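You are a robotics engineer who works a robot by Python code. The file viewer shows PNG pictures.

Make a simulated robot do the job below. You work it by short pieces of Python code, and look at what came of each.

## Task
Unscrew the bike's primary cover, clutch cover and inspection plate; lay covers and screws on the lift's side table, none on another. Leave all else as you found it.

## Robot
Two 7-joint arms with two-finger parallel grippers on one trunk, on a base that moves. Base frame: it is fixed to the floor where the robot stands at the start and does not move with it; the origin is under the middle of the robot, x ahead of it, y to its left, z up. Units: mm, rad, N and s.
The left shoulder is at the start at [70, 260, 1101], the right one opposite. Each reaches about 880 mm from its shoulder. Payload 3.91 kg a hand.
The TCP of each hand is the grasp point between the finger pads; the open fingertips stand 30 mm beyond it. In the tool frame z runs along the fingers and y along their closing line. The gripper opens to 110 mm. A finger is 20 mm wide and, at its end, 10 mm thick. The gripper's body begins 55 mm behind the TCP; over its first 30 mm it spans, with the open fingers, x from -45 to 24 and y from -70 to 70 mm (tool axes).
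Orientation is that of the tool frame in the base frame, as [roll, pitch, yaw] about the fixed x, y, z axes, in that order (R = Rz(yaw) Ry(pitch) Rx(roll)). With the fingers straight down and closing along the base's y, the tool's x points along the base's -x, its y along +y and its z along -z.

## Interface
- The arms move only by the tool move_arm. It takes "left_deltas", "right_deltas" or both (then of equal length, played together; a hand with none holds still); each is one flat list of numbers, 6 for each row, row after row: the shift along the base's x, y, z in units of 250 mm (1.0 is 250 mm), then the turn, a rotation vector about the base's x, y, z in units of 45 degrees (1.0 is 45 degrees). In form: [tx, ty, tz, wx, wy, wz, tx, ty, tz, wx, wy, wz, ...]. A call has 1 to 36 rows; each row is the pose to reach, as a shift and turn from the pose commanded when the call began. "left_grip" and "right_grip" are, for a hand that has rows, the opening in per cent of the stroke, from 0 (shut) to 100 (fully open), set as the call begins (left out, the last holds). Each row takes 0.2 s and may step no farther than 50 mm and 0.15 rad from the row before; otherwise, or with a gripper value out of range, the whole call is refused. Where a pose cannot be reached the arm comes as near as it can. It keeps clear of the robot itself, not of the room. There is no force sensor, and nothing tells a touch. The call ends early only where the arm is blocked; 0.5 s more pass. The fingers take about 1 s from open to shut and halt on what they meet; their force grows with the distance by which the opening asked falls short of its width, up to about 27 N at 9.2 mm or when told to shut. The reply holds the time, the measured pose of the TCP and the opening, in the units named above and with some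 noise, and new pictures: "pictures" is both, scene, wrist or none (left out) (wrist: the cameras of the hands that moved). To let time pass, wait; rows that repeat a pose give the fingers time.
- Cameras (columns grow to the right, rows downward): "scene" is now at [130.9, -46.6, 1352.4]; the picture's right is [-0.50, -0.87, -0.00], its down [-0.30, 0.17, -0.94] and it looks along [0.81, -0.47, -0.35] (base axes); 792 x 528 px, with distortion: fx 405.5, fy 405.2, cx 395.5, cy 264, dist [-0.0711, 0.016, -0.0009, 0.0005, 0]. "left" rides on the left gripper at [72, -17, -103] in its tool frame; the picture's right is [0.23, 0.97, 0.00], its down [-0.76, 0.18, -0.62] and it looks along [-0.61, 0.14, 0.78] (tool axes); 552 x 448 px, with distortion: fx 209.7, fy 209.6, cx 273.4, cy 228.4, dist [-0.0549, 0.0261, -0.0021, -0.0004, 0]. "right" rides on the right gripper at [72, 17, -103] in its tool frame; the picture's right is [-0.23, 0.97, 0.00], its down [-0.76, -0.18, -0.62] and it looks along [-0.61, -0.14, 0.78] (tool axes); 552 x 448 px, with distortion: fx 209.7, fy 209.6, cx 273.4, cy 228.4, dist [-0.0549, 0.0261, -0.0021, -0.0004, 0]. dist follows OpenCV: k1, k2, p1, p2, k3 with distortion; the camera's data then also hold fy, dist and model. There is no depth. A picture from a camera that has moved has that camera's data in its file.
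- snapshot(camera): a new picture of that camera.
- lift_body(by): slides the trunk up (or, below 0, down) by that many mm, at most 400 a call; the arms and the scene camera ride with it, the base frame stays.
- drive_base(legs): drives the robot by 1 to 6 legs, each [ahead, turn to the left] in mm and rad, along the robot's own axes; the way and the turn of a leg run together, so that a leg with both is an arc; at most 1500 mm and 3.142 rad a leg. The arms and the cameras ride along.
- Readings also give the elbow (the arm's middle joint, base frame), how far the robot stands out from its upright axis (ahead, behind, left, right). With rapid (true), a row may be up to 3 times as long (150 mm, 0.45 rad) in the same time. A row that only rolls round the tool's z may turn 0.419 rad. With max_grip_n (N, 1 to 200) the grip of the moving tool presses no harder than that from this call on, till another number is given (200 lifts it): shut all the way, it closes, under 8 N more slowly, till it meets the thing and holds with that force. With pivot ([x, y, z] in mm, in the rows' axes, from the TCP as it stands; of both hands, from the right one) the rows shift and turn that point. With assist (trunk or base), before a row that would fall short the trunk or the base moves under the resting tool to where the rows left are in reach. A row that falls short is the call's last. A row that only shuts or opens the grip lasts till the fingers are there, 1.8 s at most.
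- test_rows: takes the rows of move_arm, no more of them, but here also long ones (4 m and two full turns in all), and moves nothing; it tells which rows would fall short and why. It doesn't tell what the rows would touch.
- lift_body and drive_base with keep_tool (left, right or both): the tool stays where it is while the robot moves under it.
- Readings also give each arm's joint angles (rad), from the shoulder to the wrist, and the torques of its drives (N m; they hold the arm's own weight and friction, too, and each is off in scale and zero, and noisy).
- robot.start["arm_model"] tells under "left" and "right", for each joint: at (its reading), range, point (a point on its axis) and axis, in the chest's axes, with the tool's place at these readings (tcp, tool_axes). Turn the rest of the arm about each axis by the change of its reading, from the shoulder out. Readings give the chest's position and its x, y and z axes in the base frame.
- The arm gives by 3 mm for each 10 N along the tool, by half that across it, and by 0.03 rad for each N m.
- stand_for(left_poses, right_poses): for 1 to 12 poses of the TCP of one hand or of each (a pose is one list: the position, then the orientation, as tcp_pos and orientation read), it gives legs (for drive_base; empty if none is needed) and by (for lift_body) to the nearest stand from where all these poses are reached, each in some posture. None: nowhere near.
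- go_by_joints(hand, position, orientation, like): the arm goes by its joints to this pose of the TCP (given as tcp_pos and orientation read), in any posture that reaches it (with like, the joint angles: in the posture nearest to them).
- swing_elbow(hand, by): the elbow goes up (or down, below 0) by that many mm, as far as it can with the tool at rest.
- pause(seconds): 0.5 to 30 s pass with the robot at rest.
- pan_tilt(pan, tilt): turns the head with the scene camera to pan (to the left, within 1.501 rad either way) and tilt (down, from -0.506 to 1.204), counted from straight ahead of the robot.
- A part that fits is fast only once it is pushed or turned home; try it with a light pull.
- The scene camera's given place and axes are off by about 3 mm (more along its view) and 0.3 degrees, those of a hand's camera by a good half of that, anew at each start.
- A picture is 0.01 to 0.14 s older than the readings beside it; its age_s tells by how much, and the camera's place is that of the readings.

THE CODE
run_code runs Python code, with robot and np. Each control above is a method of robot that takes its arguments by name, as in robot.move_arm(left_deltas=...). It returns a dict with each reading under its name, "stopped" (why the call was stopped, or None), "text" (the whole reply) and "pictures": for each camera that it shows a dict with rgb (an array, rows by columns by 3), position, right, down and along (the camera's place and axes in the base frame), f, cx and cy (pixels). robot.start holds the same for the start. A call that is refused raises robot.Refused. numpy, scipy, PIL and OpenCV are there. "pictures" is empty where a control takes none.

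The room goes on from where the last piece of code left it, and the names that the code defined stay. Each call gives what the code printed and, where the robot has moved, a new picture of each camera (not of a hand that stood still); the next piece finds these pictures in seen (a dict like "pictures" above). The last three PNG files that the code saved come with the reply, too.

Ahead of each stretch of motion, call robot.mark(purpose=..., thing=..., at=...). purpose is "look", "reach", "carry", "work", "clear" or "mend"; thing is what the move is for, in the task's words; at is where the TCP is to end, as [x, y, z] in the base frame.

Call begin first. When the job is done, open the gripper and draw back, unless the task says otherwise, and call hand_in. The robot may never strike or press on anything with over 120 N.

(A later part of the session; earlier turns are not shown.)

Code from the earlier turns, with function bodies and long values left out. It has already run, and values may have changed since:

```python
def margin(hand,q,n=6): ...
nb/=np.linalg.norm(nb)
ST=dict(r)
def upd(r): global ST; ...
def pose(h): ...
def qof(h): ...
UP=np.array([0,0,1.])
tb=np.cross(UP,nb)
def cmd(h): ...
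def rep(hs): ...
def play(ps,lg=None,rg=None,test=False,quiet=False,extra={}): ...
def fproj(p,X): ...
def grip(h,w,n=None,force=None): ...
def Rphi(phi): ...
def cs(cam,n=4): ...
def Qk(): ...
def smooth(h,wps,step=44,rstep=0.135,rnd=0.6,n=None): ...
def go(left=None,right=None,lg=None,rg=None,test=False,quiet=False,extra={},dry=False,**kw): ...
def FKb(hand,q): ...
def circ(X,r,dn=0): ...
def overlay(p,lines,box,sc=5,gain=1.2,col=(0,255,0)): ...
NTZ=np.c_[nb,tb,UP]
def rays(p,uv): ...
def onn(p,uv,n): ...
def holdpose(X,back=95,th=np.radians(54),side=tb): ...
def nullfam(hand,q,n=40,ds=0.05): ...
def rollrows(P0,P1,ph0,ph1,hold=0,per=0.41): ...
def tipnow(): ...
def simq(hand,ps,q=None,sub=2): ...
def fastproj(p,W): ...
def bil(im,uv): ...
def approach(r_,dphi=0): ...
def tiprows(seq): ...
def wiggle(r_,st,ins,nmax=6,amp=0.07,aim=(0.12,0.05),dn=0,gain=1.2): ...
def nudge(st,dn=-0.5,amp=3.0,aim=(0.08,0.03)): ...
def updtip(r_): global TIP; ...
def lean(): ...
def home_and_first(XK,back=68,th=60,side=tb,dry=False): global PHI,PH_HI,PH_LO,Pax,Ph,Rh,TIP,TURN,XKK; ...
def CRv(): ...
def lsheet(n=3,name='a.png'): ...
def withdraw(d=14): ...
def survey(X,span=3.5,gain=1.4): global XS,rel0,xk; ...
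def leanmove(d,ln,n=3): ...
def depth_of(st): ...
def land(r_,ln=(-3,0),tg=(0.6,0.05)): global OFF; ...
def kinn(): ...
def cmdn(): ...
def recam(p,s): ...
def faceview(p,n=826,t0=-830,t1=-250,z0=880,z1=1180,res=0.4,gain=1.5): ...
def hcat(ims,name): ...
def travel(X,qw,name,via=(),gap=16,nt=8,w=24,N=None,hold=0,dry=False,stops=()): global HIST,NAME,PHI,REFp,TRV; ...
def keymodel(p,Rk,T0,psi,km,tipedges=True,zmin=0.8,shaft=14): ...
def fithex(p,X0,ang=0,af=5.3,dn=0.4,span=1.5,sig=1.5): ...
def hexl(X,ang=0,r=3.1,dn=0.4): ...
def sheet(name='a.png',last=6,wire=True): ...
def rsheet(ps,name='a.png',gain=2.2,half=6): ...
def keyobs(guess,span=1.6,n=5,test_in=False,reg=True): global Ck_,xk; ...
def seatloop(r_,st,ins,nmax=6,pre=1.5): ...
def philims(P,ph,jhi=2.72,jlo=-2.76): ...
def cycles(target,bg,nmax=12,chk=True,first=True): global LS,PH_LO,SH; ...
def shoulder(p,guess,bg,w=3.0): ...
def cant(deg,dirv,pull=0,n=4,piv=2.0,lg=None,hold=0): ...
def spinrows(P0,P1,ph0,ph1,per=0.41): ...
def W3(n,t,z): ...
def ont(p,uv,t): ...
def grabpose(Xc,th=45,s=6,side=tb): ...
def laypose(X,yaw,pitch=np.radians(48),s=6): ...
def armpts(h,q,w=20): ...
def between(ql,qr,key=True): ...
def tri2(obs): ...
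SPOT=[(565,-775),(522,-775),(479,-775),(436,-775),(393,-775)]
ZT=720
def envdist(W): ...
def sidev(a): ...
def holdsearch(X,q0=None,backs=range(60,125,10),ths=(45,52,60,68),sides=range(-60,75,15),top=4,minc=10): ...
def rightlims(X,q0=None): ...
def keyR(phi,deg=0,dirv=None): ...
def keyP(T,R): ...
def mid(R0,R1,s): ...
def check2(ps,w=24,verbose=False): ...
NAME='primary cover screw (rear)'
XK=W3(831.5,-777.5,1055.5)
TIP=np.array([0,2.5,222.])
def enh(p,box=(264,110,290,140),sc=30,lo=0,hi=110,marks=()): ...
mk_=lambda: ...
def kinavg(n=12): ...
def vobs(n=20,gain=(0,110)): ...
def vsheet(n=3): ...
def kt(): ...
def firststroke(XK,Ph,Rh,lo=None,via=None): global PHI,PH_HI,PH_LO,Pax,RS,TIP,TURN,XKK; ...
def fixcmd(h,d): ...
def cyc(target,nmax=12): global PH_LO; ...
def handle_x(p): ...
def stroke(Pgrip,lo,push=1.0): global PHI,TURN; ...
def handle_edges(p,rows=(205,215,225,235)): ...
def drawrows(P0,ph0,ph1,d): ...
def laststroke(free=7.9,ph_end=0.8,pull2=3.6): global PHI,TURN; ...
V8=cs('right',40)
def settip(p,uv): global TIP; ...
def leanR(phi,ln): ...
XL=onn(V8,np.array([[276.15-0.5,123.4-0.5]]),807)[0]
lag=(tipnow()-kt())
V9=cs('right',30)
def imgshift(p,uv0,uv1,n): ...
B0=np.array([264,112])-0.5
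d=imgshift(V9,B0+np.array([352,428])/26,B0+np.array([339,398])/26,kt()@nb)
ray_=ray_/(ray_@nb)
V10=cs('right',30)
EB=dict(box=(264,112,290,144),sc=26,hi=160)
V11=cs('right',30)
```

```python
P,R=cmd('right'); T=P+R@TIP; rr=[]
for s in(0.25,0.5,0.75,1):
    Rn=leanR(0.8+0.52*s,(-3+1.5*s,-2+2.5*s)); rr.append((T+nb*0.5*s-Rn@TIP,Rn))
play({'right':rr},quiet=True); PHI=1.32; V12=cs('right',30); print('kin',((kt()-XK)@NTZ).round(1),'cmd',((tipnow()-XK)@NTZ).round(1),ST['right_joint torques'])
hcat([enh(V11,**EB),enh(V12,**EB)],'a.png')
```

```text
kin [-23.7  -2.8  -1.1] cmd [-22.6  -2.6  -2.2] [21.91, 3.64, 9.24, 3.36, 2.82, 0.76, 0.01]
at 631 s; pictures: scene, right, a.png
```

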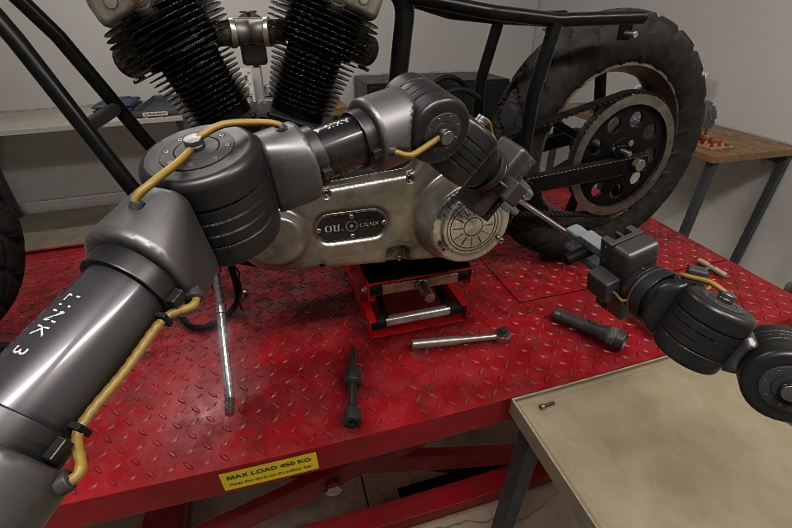

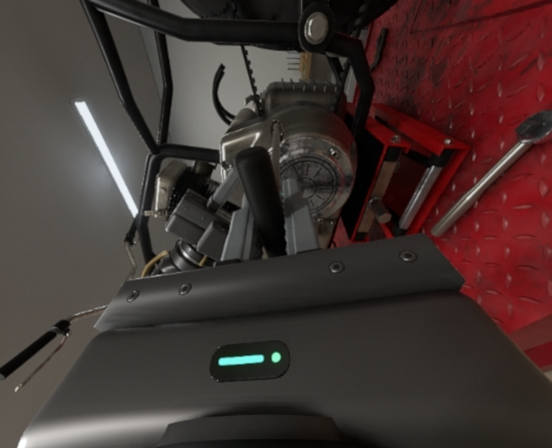

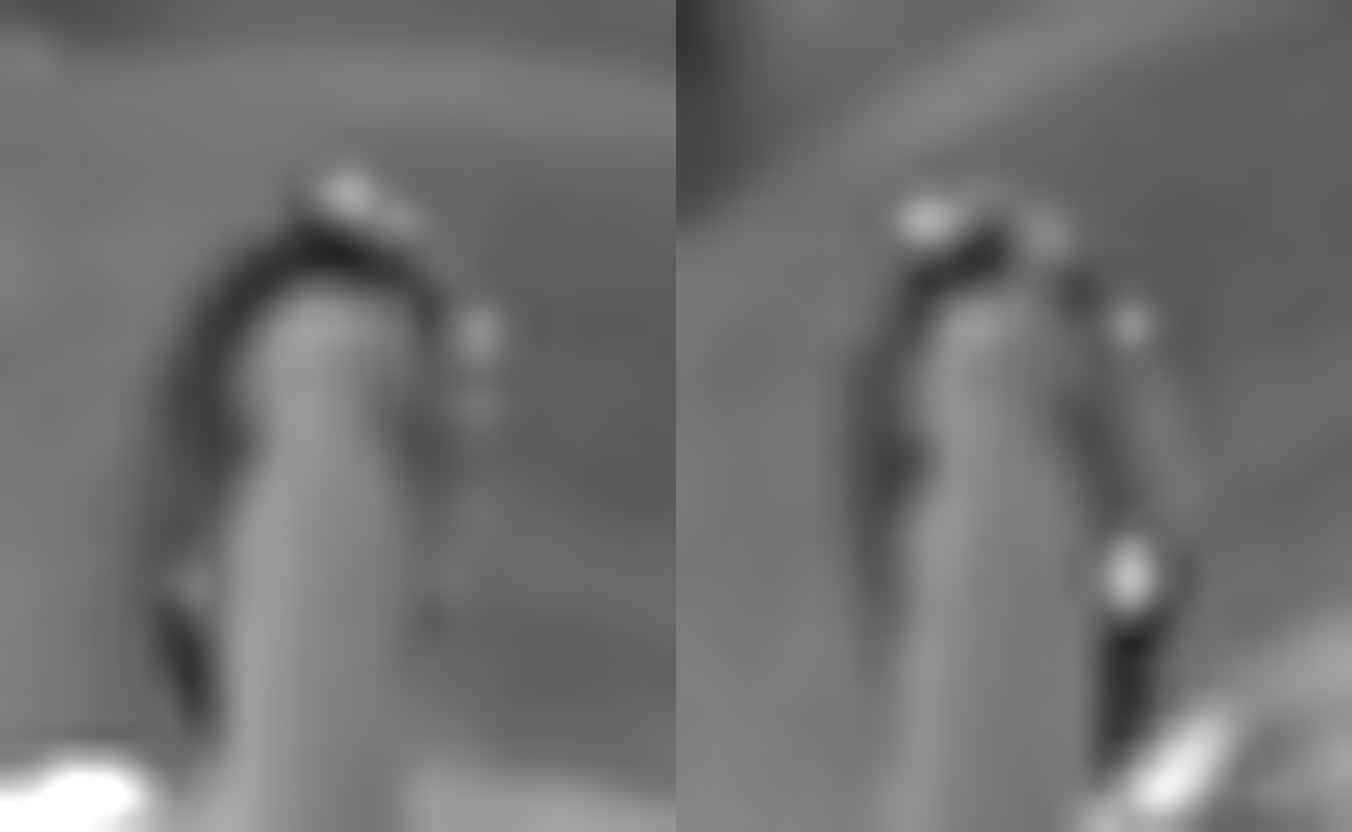

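```python
tiprows([([2.2,0.4,0],0),([4.4,0.8,0],0)]); V13=cs('right',30); print('kin',((kt()-XK)@NTZ).round(1),'cmd',((tipnow()-XK)@NTZ).round(1),ST['right_joint torques'])
hcat([enh(V12,**EB),enh(V13,**EB)],'a.png')
```

```text
kin [-21.1  -0.9  -0.2] cmd [-18.2  -1.8  -2.2] [23.49, 3.66, 9.19, 3.13, 2.97, 0.45, 0.0]
at 632 s; pictures: scene, a.png
```

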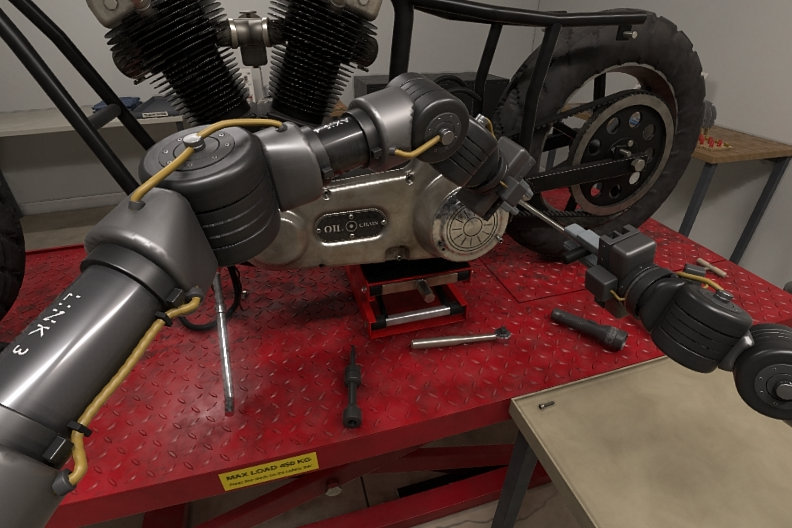

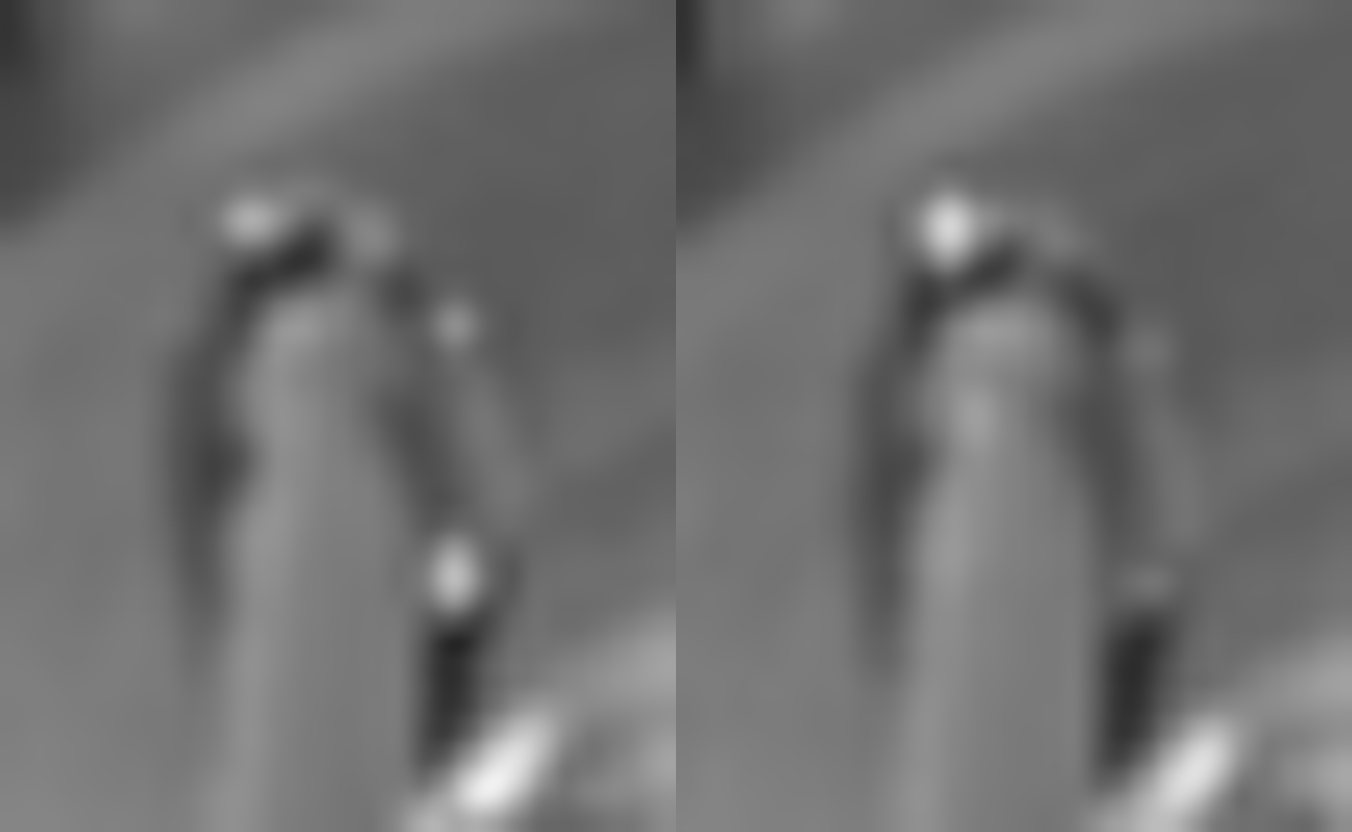

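```python
settip(V13,B0+np.array([326,372])/26); print(TIP.round(2),'kin',((kt()-XK)@NTZ).round(1),'cmd',((tipnow()-XK)@NTZ).round(1))
T0=tipnow(); k0=(kt()-XK)@NTZ; lag0=np.array([0.3,0.3,-0.4]); l0=lean()
def at(v): return XK+NTZ@(np.array(v,float)+lag0)
tz=np.array([k0[1],k0[2]]); keys=[((k0[0]+1.0,*(tz*0.7+[0,0.2])),0.1),((k0[0]-0.2,-0.6,0.6),0.35),((k0[0]-1,-0.6,0.9),0.65),((k0[0]-2.2,-0.6,1.0),0.9),((k0[0]-4.5,-0.6,1.2),1),((-29,-0.7,1.4),1),((-34,-1,1.7),1),((-41,-1.6,2.4),1),((-49,-2.4,3.2),1),((-58,-3,4),1),((-66,-3,4),1),((-71,-3,4),1),((-73,-3,4),1)]
rr=[keyP(at(v),leanR(PHI,l0+(np.array([-3.5,-9])-l0)*s)) for v,s in keys]
robot.mark(purpose='work',thing='draw the loose '+NAME+' out on the key',at=[float(v) for v in rr[-1][0]])
play({'right':rr},quiet=True); V14=cs('right',15); L5=cs('left',6); print('kin',((kt()-XK)@NTZ).round(1))
hcat([enh(V14,**EB),overlay(L5,[],(225,70,325,200),6,gain=1.4)],'a.png')
```

```text
[  4.79   6.22 222.  ] kin [-21.   -4.8  -0.4] cmd [-18.1  -5.7  -2.4]
kin [-73.9  -2.5   4.1]
at 635 s; pictures: scene, right, a.png
```

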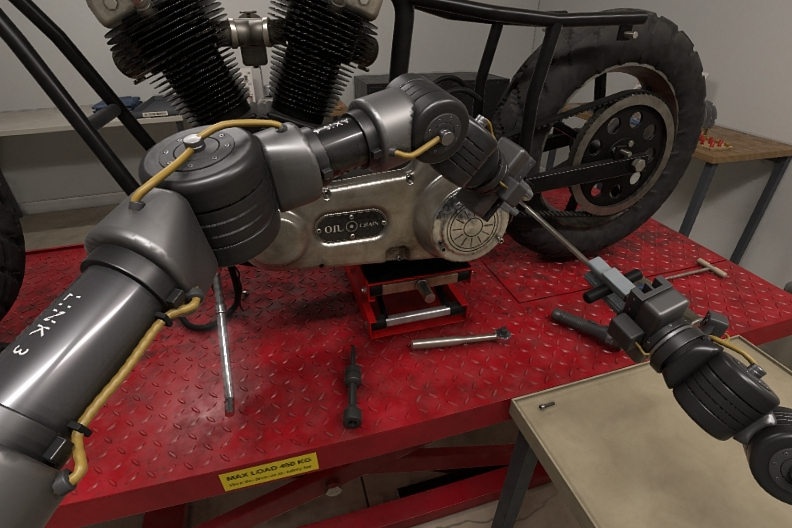

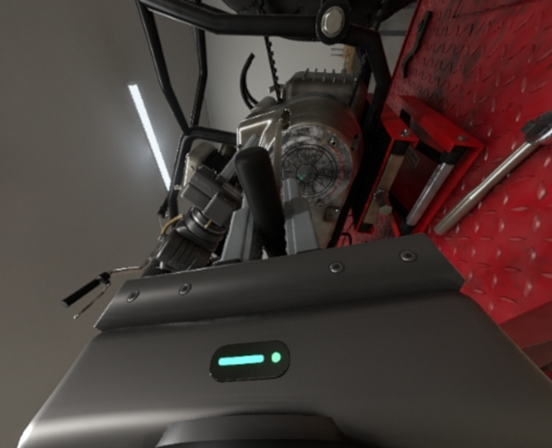

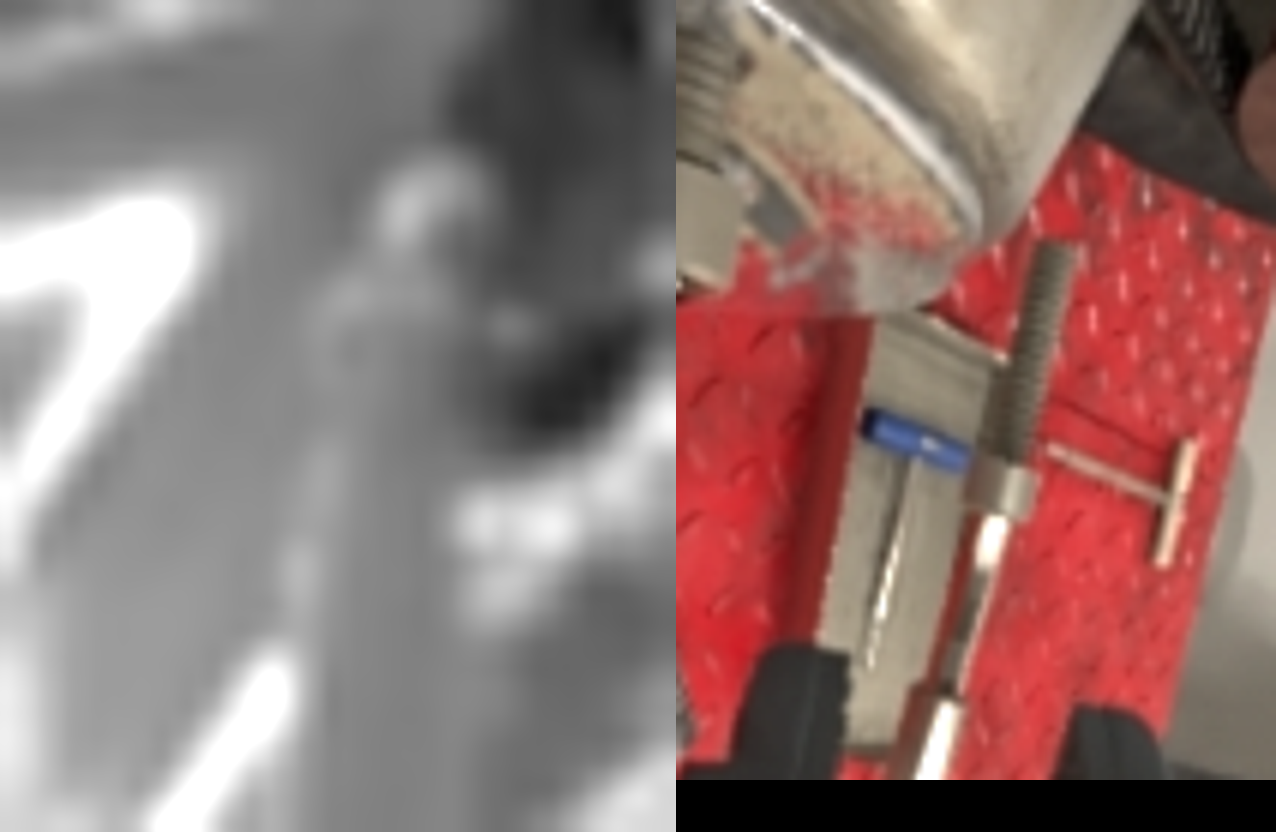

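```python
Xh,e=tri2([(L5,np.array([278.2,155.3])-0.5),(V14,B0+np.array([376,352])/26)]); print(((Xh-XK)@NTZ).round(1),e)
sd=sidev(38); dL=rays(L5,np.array([[277.7,154.8]]))[0]; C=np.array(L5['position']); Xh=C+dL*((Xh-C)@dL)/(dL@dL)
def grabpose2(Xtop,ax,side,th=48,s=6,ahead=-1.0):
    side=side-ax*(side@ax); side/=np.linalg.norm(side); th=np.radians(th); z=ax*np.cos(th)-side*np.sin(th); x=ax*np.sin(th)+side*np.cos(th)
    return Xtop+ax*ahead-z*(30-s),np.c_[x,np.cross(z,x),z]
ax=nb+UP*0.05+tb*0.04; ax/=np.linalg.norm(ax)
Pg_,Rg_=grabpose2(Xh,ax,sd,th=50,s=6.5,ahead=-0.5)
ps=go(left=[(Pg_-Rg_[:,2]*20-nb*2,Rg_),(Pg_,Rg_)],dry=True); c=check2(ps)
if c[1]>4 and c[2]>4 and c[5]>0.05:
    robot.mark(purpose='reach',thing=NAME+' on the key',at=[float(v) for v in Pg_])
    play(ps); G0=cs('left',5); overlay(G0,[],(210,120,330,240),7,gain=1.4).save('a.png')
```

```text
[-77.8  -2.7   1.2] [array([0.8, 0.1]), array([0.3, 0.3])]
rows 4 {'arms': 92.0, 'key-hand': 3.0, 'left-env': 1.0, 'forearm': 110.0, 'tip-env': 14.0, 'mgL': 0.28, 'mgR': 0.54, 'elbowR': 941.0} qL [ 1.81 -0.12 -1.72  0.83 -0.75 -0.46  0.14] qR [ 0.91  0.82 -1.08  1.98  0.24 -0.38 -0.8 ]
at 635 s; pictures: none, as the robot has not moved
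```

```python
Pq,Rq=pose('right'); TIP=Rq.T@(Xh+ax*4.3-Pq); print(TIP.round(1))
Pr,Rr=cmd('right'); mv=-nb*15
Pg_,Rg_=grabpose2(Xh+mv,ax,sd,th=50,s=6.5,ahead=-0.5)
ps=go(left=[(Pg_-Rg_[:,2]*22-nb*2,Rg_),(Pg_,Rg_)],n=5,dry=True); ps['right']=[(Pr+mv*s,Rr) for s in(0.3,0.7,1,1,1)]; c=check2(ps)
if c[1]>3.5 and c[2]>4 and c[5]>0.05:
    robot.mark(purpose='reach',thing=NAME+' on the key',at=[float(v) for v in Pg_])
    play(ps); G0=cs('left',5); overlay(G0,[],(210,120,330,240),7,gain=1.4).save('a.png')
```

```text
[  3.7   9.2 221.8]
rows 5 {'arms': 91.0, 'key-hand': 6.0, 'left-env': 16.0, 'forearm': 123.0, 'tip-env': 13.0, 'mgL': 0.29, 'mgR': 0.49, 'elbowR': 942.0} qL [ 1.81 -0.11 -1.71  0.9  -0.78 -0.5   0.18] qR [ 0.89  0.85 -1.08  2.03  0.24 -0.39 -0.79]
left t 637.1 pos [ 794.5 -694.2 1065.9] err [ 1.5 -1.6 -0.6] rot err [-0.003  0.004  0.003] w 24.3 q [ 1.82 -0.12 -1.74  0.88 -0.77 -0.48  0.2 ]
right t 637.1 pos [ 597.5 -738.9 1025.6] err [-1.8 -0.1  1. ] rot err [-0.005 -0.006 -0.001] w 16.0 q [ 0.89  0.85 -1.07  2.03  0.24 -0.39 -0.8 ]
at 637 s; pictures: scene, right, left, a.png
```

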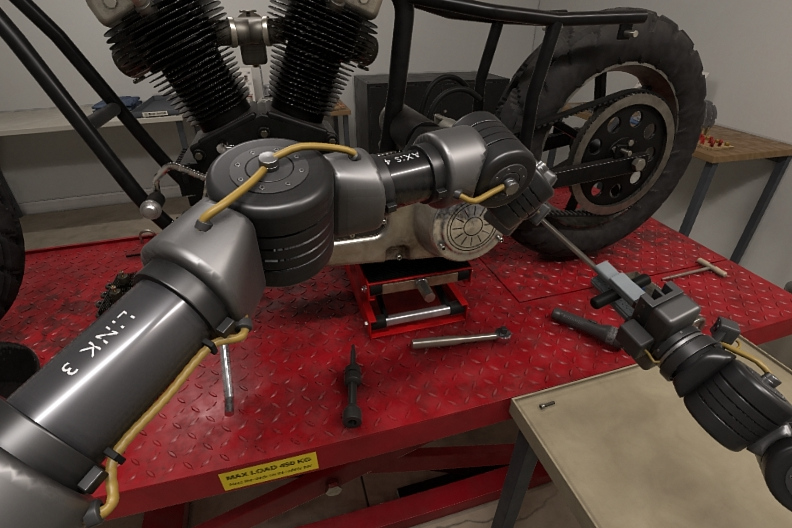

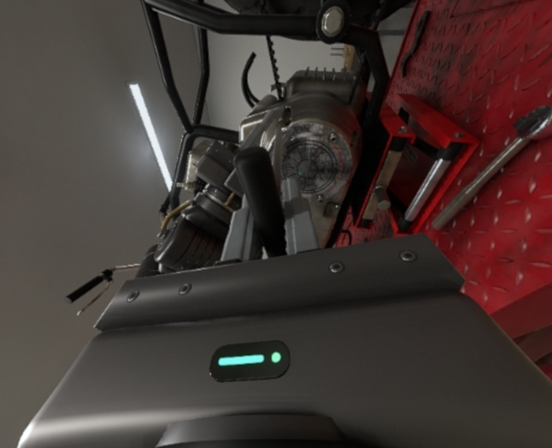

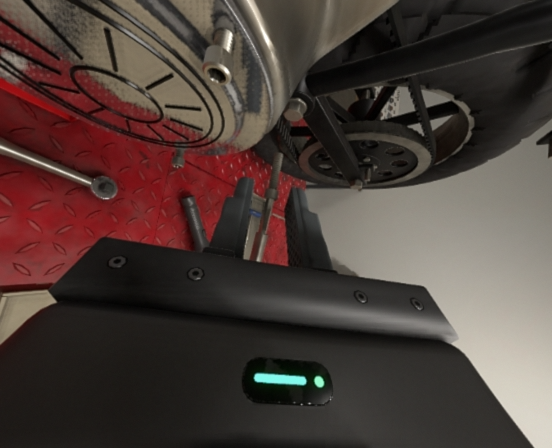

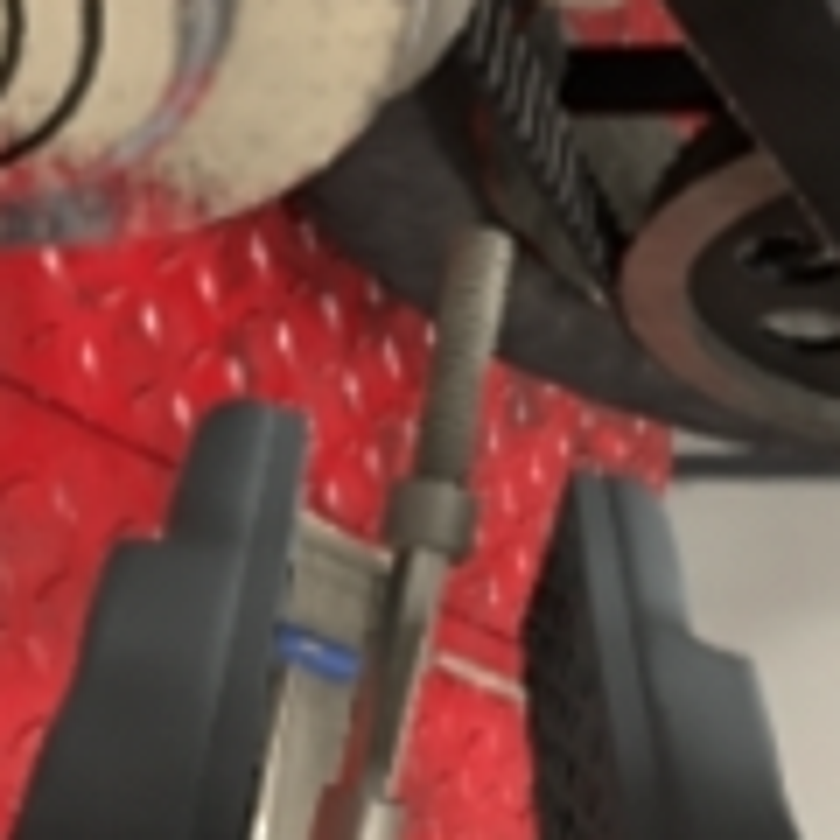

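```python
def layplan(spot,pitch=57,yaw=-1.4): return laypose(W3(*spot,ZT+11.3),yaw,np.radians(pitch))
def laydown(what,PL,RL,look=True):
    robot.mark(purpose='clear',thing=what,at=[float(v) for v in PL+UP*60])
    play({'left':[(PL,RL)]*3+[(PL+UP*d+tb*d*0.25,RL) for d in(6,22,45,62)]},lg=22,quiet=True)
    p=cs('left',4); overlay(p,[],(150,80,450,300),3,gain=1.2).save('a.png'); return p
grip('left',0,force=200)
if 6.5<ST['left_gripper_width']<11:
    Pr,Rr=cmd('right'); Pl,Rl=cmd('left'); PL,RL=layplan(SPOT[1],pitch=60); ka=Rr@Qk()[:,2]
    wr=[(Pr-ka*30-tb*4,Rr),keyP(W3(690,-805,1085),leanR(1.7,(-2,-3))),keyP(W3(690,-800,1125),leanR(2.094,(0,0)))]
    rr=smooth('right',wr,n=11,rnd=0.4); rr=[(Pr-ka*6,Rr)]+rr
    pl=[(Pl,Rl)]*2+smooth('left',[(W3(690,-660,1075),mid(Rl,RL,0.15)),(W3(630,-655,950),mid(Rl,RL,0.6)),(PL+UP*55+tb*10,RL),(PL+UP*7,RL)],rnd=1.2)+[(PL+UP*2,RL),(PL,RL)]
    rr+=[rr[-1]]*(len(pl)-len(rr)); ps={'left':pl,'right':rr}; c=check2(ps,w=10,verbose=True)
```

```text
left t 638.4 pos [ 794.9 -694.5 1065.8] err [ 1.9 -1.9 -0.7] rot err [-0.003  0.004  0.002] w 8.7 q [ 1.82 -0.12 -1.74  0.88 -0.77 -0.48  0.2 ]
rows 21 {'arms': 95.0, 'key-hand': -1.0, 'left-env': -7.0, 'forearm': 111.0, 'tip-env': 27.0, 'mgL': 0.13, 'mgR': 0.24, 'elbowR': 943.0} qL [ 1.59 -0.28 -2.21  1.   -0.52  0.13 -1.09] qR [ 1.23  1.02 -1.01  2.27 -0.29 -0.72  0.53]
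[[  95.    -0.6   15.8  123.1   26.8    0.3    0.5  942.6]
 [ 107.     2.    15.8  123.1   42.6    0.3    0.4  945.5]
 [ 127.    22.8   25.8  137.9   55.2    0.4    0.4  952.3]
 [ 139.    55.9   32.1  147.4   62.3    0.5    0.4  961.8]
 [ 151.    84.6   43.3  137.3   70.1    0.6    0.3  972.7]
 [ 158.   106.3   55.3  130.8   78.4    0.7    0.3  984.8]
 [ 158.   118.6   64.5  125.    85.8    0.7    0.3  996.8]
 [ 152.   131.4   73.   119.8   89.6    0.7    0.3 1005.2]
 [ 150.   132.7   79.2  115.5   92.4    0.7    0.3 1013.3]
 [ 152.   138.5   79.1  112.2   95.4    0.7    0.3 1022.2]
 [ 156.   148.9   74.6  110.5   98.5    0.6    0.2 1031.8]
 [ 153.   156.3   80.5  112.2  101.7    0.6    0.2 1042.1]
 [ 146.   145.6   89.8  119.3  101.7    0.6    0.2 1042.1]
 [ 142.   139.8  109.8  129.2  101.7    0.5    0.2 1042.1]
 [ 136.   133.5  107.2  142.1  101.7    0.4    0.2 1042.1]
 [ 119.   133.5   84.2  155.   101.7    0.3    0.2 1042.1]
 [ 106.   145.5   59.6  160.5  101.7    0.3    0.2 1042.1]
 [  96.   152.9   33.3  166.2  101.7    0.2    0.2 1042.1]
 [ 101.   165.     0.1  133.6  101.7    0.1    0.2 1042.1]
 [ 104.   168.5   -4.9  128.6  101.7    0.1    0.2 1042.1]
 [ 105.   169.9   -6.9  126.6  101.7    0.1    0.2 1042.1]]
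at 638 s; pictures: scene, left
```

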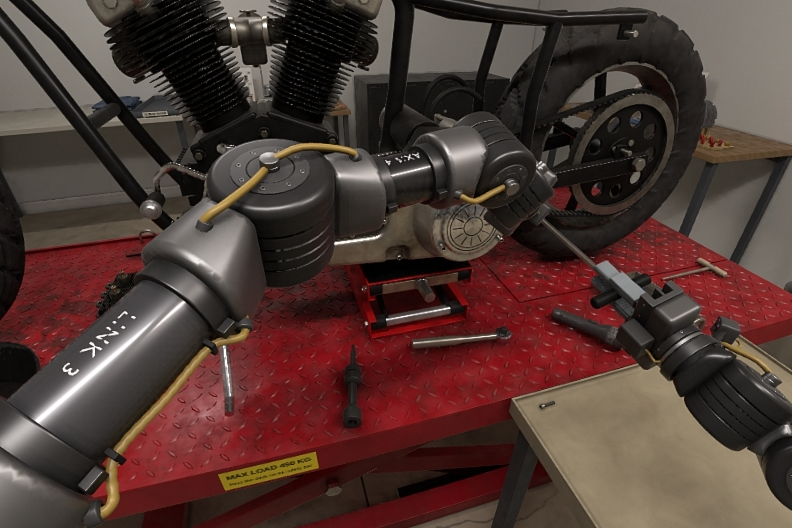

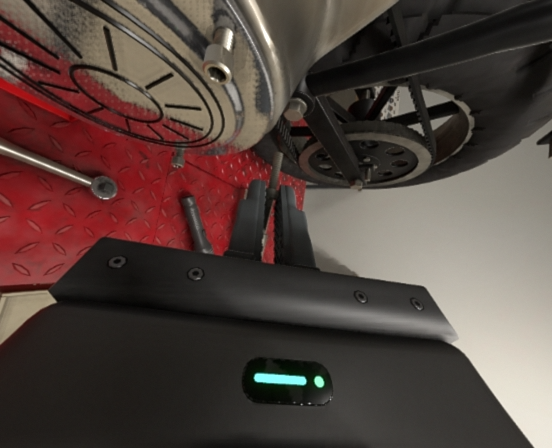

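```python
if 'short' not in play(ps,test=True)['text']:
    robot.mark(purpose='carry',thing=NAME+' to the side table',at=[float(v) for v in PL])
    r=play(ps); PHI=2.094
    if not r['stopped']:
        T4=cs('left',4); print('corner z',(pose('left')[0]+pose('left')[1]@[-10,0,30])[2]); overlay(T4,[],(210,110,330,230),6).save('b.png'); laydown(NAME,PL,RL)
```

```text
every row is in reach
left t 642.9 pos [ 593.6 -710.4  751.8] err [ 0.9 -1.5 -0.3] rot err [-0.001 -0.001  0.005] w 8.7 q [ 1.54 -0.25 -2.1   0.98 -0.61  0.08 -1.19]
right t 642.9 pos [ 542.6 -751.7 1126. ] err [-0.8 -0.8  0.6] rot err [-0.004  0.001 -0.008] w 16.0 q [ 1.24  1.02 -1.02  2.28 -0.29 -0.74  0.54]
corner z 720.828156263597
at 645 s; pictures: scene, right, left, b.png, a.png
```

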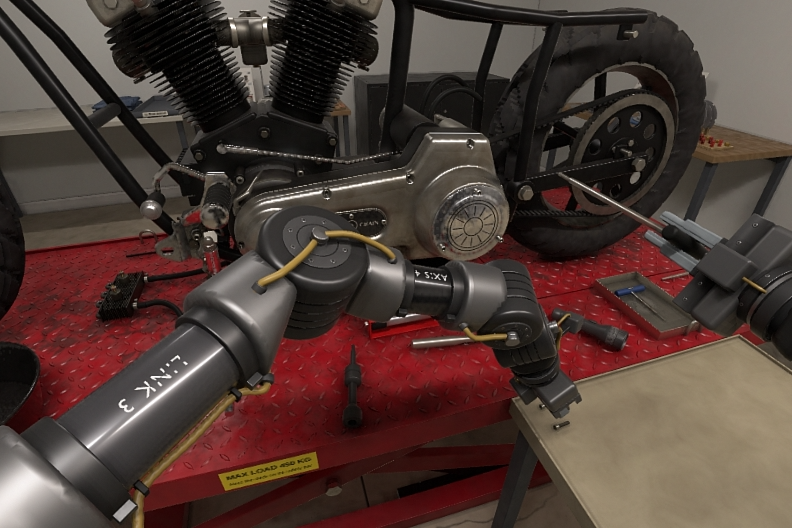

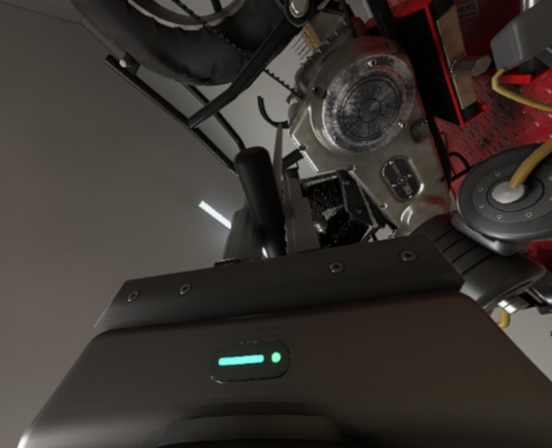

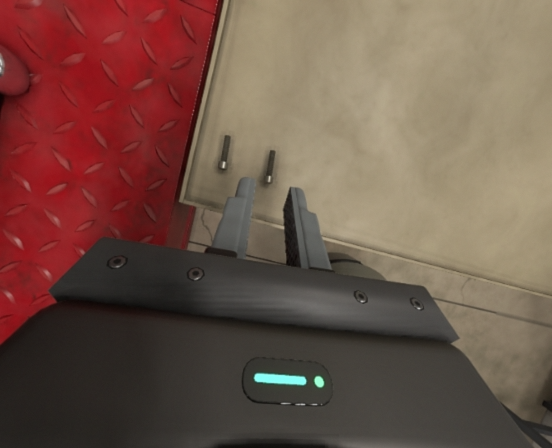

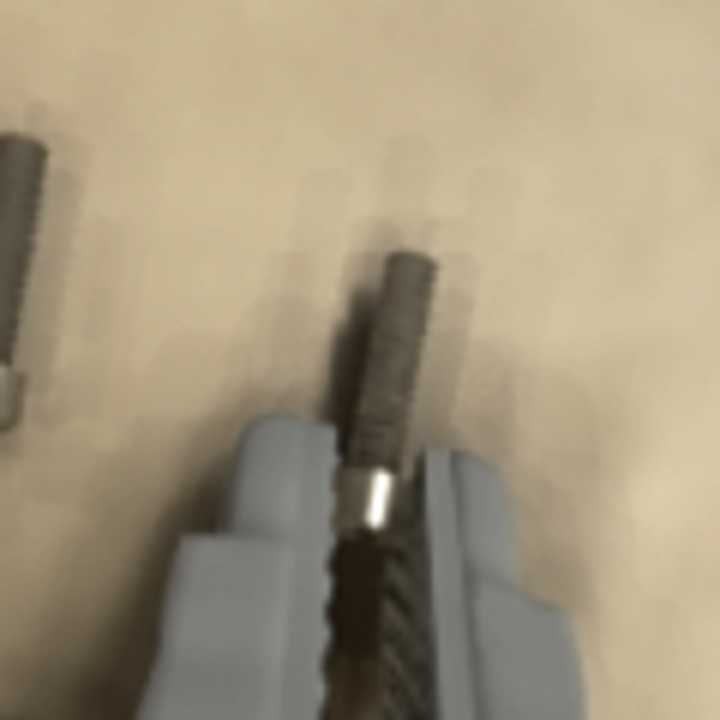

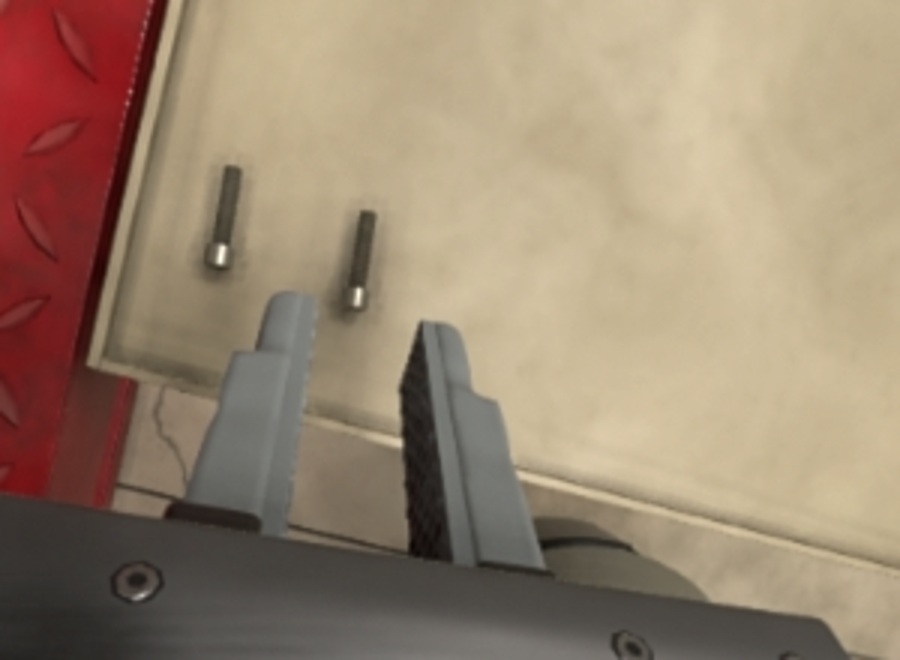

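```python
def simcycle(P,q,ph,lo,hi,n=2):
    seq=[ph]+[lo,hi]*n; ps=[]
    for a,b in zip(seq[:-1],seq[1:]): ps+=rollrows(P,P,a,b,per=0.2)
    Q=simq('right',ps,q,sub=1); E=np.array([FKb('right',x)[2][3] for x in Q]); i=E[:,2].argmin()
    return dict(elbow=(E[i]@NTZ).round(),mg=round(float(min(margin('right',x) for x in Q)),2),j7=(Q[:,6].min().round(2),Q[:,6].max().round(2)))
R9=cs('right',12); Tg=kt(); u,v=fproj(R9,Tg)[0]; enh(R9,box=(264,112,290,144),sc=26,hi=200,marks=[(circ(Tg,2.7),(255,0,0))]).save('a.png')
NAME='primary cover screw (bottom rear)'
XK=W3(831.5,-749.5,934); HOLD=dict(back=100,th=np.radians(68),side=tb); LN=5*np.array([np.cos(np.radians(240)),np.sin(np.radians(240))])
Ph,Rh=holdpose(XK,**HOLD); Pw=Ph-Rh[:,2]*50-nb*4; Rl=cmd('left')[1]
pl=smooth('left',[(W3(590,-640,880),mid(Rl,Rh,0.4)),(W3(660,-650,930),mid(Rl,Rh,0.85)),(Pw,Rh)],rnd=1.5,n=17)
R1=leanR(2.094,LN); out=sidev(237)
rr=[cmd('right')]*7+smooth('right',[keyP(W3(715,-795,1000),mid(cmd('right')[1],R1,0.7)),keyP(XK-nb*85+out*14,R1),keyP(XK-nb*58+out*7,R1)],n=10,rnd=0.8)
ps={'left':pl,'right':rr}; c=check2(ps); qe=simq('right',rr)[-1]
for lo,hi in((-1.3,4.45),(-0.9,4.85),(-1.7,4.05)): print(lo,hi,simcycle(XK-nb*216,simq('right',[(XK-nb*216,Rphi(2.094))],qe,sub=6)[-1],2.094,lo,hi))
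print('rear check',simcycle(W3(615,-777.5,1055.5),np.array([1.26,0.69,-1.27,1.83,0,-0.61,-2.08]),-0.25,-0.9,4.85))
```

```text
rows 17 {'arms': 101.0, 'key-hand': 25.0, 'left-env': 39.0, 'forearm': 85.0, 'tip-env': 11.0, 'mgL': 0.33, 'mgR': 0.24, 'elbowR': 872.0} qL [ 1.15  0.32 -1.41  1.34  0.18 -0.25 -0.4 ] qR [ 0.72  0.67 -1.12  1.86  0.38 -0.34 -0.23]
-1.3 4.45 {'elbow': array([ 144., -787.,  808.]), 'mg': 0.62, 'j7': (np.float64(-3.16), np.float64(1.91))}
-0.9 4.85 {'elbow': array([ 148., -765.,  798.]), 'mg': 0.63, 'j7': (np.float64(-2.8), np.float64(2.24))}
-1.7 4.05 {'elbow': array([ 142., -807.,  821.]), 'mg': 0.53, 'j7': (np.float64(-3.51), np.float64(1.56))}
rear check {'elbow': array([ 230., -733.,  838.]), 'mg': 0.42, 'j7': (np.float64(-2.66), np.float64(2.32))}
at 645 s; pictures: a.png
```

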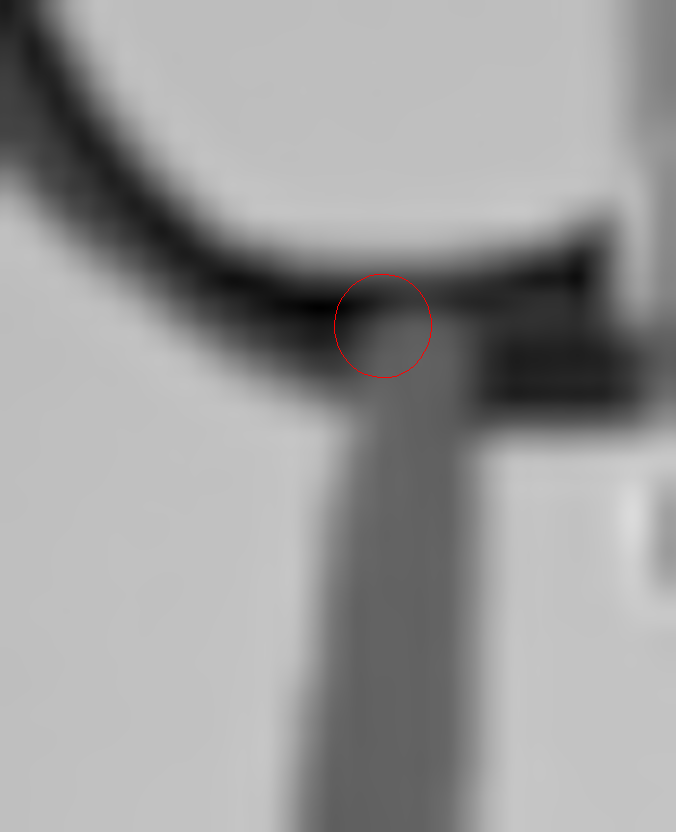

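```python
settip(R9,B0+np.array([412,358])/26); print(TIP.round(1))
R1=leanR(2.094,LN)
rr=[cmd('right')]*7+smooth('right',[keyP(W3(715,-795,1000),mid(cmd('right')[1],R1,0.7)),keyP(XK-nb*85+out*14,R1),keyP(XK-nb*58+out*7,R1)],n=10,rnd=0.8)
def swung(h,q,by):
    z0=FKb(h,q)[2][3][2]; F=nullfam(h,q,n=40,ds=0.04); F=np.array([f for f in F]); z=np.array([FKb(h,f)[2][3][2] for f in F]); return F[np.argmin(np.abs(z-z0-by)+0.001*np.abs(F-q).sum(1))]
for by in(0,50,90,130):
    q0=swung('right',qof('right'),by); qe=simq('right',rr,q0)[-1]
    for lo,hi in((-0.9,4.85),(-0.5,5.25)): print(by,FKb('right',q0)[2][3][2].round(),lo,hi,simcycle(XK-nb*216,simq('right',[(XK-nb*216,Rphi(2.094))],qe,sub=6)[-1],2.094,lo,hi))
```

```text
[  1.7  10.4 222. ]
0 1043.0 -0.9 4.85 {'elbow': array([ 148., -765.,  797.]), 'mg': 0.63, 'j7': (np.float64(-2.8), np.float64(2.24))}
0 1043.0 -0.5 5.25 {'elbow': array([ 154., -742.,  789.]), 'mg': 0.56, 'j7': (np.float64(-2.45), np.float64(2.58))}
50 1091.0 -0.9 4.85 {'elbow': array([ 140., -837.,  845.]), 'mg': 0.36, 'j7': (np.float64(-2.63), np.float64(2.46))}
50 1091.0 -0.5 5.25 {'elbow': array([ 141., -820.,  831.]), 'mg': 0.46, 'j7': (np.float64(-2.28), np.float64(2.8))}
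90 1134.0 -0.9 4.85 {'elbow': array([ 146., -876.,  892.]), 'mg': 0.03, 'j7': (np.float64(-2.46), np.float64(2.62))}
90 1134.0 -0.5 5.25 {'elbow': array([ 143., -866.,  877.]), 'mg': 0.13, 'j7': (np.float64(-2.11), np.float64(2.97))}
130 1175.0 -0.9 4.85 {'elbow': array([ 154., -896.,  930.]), 'mg': -0.25, 'j7': (np.float64(-2.29), np.float64(2.73))}
130 1175.0 -0.5 5.25 {'elbow': array([ 151., -889.,  915.]), 'mg': -0.14, 'j7': (np.float64(-1.96), np.float64(3.09))}
at 645 s; pictures: none, as the robot has not moved
```

```python
robot.mark(purpose='reach',thing=NAME+' with the key',at=[float(v) for v in rr[-1][0]])
upd(robot.swing_elbow(hand='right',by=50)); rep(['right']); print(ST['right_elbow'])
ps={'left':pl,'right':rr}; c=check2(ps)
if c[0]>30 and c[1]>10 and c[4]>6 and 'short' not in play(ps,test=True)['text']:
    play(ps); V0=cs('right',40); print('kin',((kt()-XK)@NTZ).round(1))
    EB=dict(box=(266,108,292,140),sc=26,hi=110); mk_=lambda:[(circ(XK,4.75),(0,255,0)),(circ(XK,2.9),(0,255,0)),(circ(kt(),2.7),(255,0,0))]
    hcat([enh(V0,marks=mk_(),**EB),enh(V0,**EB)],'a.png')
```

```text
right t 646.2 pos [ 542.5 -751.6 1126.2] err [-0.9 -0.7  0.8] rot err [-0.004  0.001 -0.008] w 16.0 q [ 1.51  1.08 -1.42  2.28 -0.07 -0.73  0.54]
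[119.7, -969.7, 1096.8]
rows 17 {'arms': 101.0, 'key-hand': 25.0, 'left-env': 39.0, 'forearm': 83.0, 'tip-env': 11.0, 'mgL': 0.33, 'mgR': 0.23, 'elbowR': 926.0} qL [ 1.15  0.33 -1.42  1.35  0.19 -0.25 -0.4 ] qR [ 0.95  0.72 -1.52  1.86  0.64 -0.39 -0.13]
every row is in reach
left t 650.1 pos [ 773.4 -623.2  934.6] err [3.5 0.8 0.6] rot err [-0.001  0.003 -0.004] w 22.5 q [ 1.14  0.32 -1.39  1.34  0.17 -0.24 -0.41]
right t 650.1 pos [ 621.7 -706.3  912.1] err [-1.8 -0.3  0.3] rot err [-0.005  0.003 -0.004] w 16.0 q [ 0.95  0.72 -1.52  1.86  0.64 -0.4  -0.13]
kin [-59.7  -4.7  -6.4]
at 650 s; pictures: scene, right, left, a.png
```

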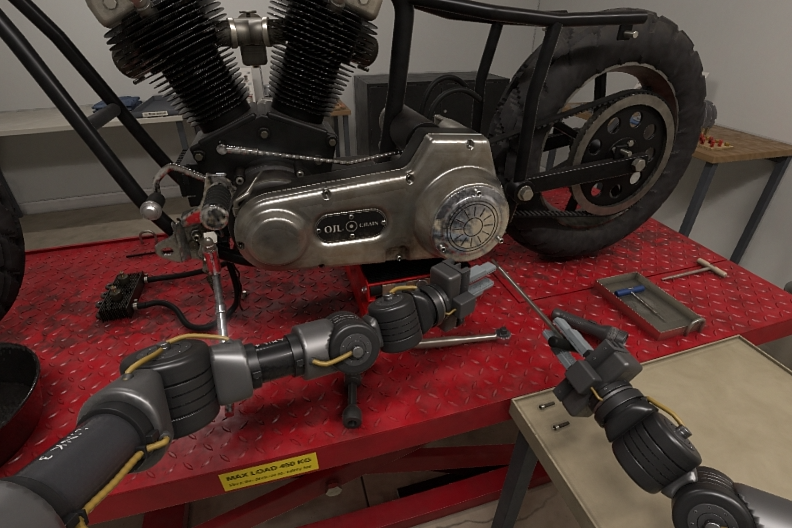

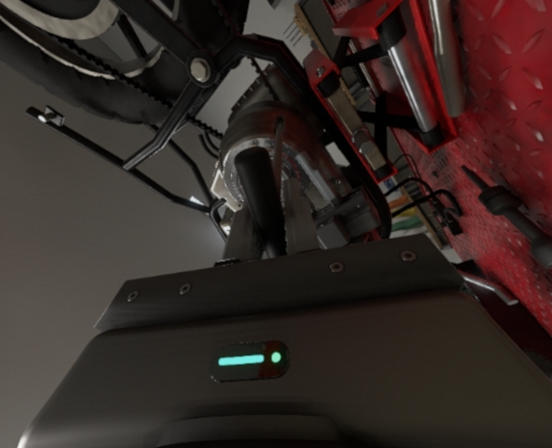

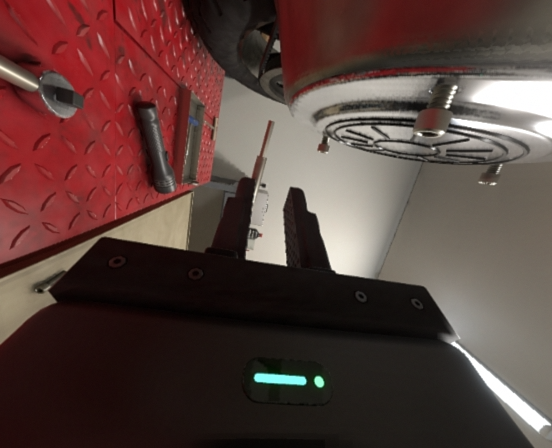

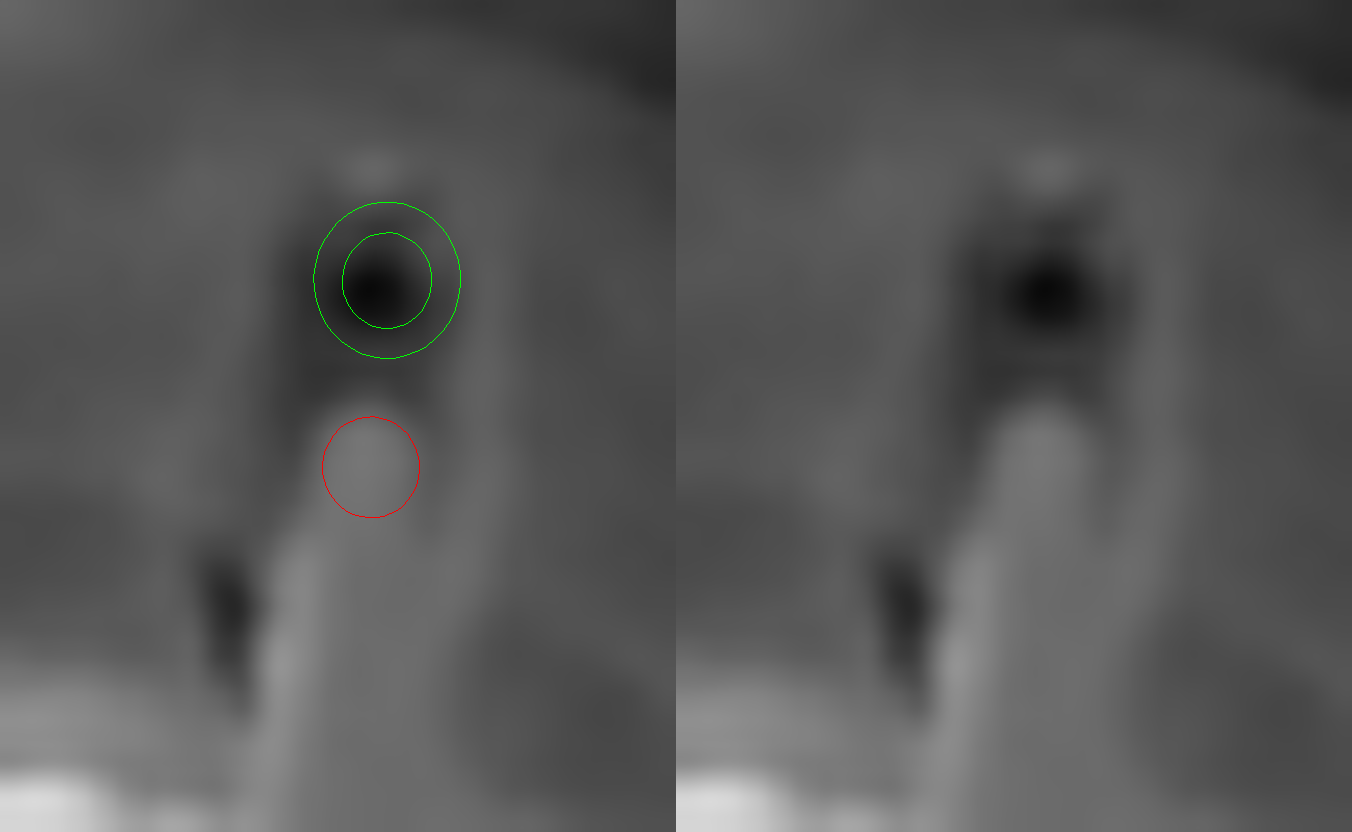

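```python
B1=np.array([266,108])-0.5
settip(V0,B1+np.array([368,455])/26); XK=onn(V0,np.array([B1+np.array([373,288])/26]),831.5)[0]; print(TIP.round(1),(XK@NTZ).round(1))
lag=tipnow()-kt(); print((lag@NTZ).round(1)); dr=sidev(240)
go(right=[keyP(XK-nb*10.5+dr*0.5+lag*0.6,leanR(2.094,LN))],n=5,quiet=True); V1=cs('right',40); print('kin',((kt()-XK)@NTZ).round(1))
hcat([enh(V1,marks=mk_(),**EB),enh(V1,**EB)],'a.png')
```

```text
[  2.4  10.4 222. ] [ 831.5 -749.8  935. ]
[1.7 0.9 0.5]
kin [-10.   -1.3   0.2]
at 652 s; pictures: scene, right, a.png
```

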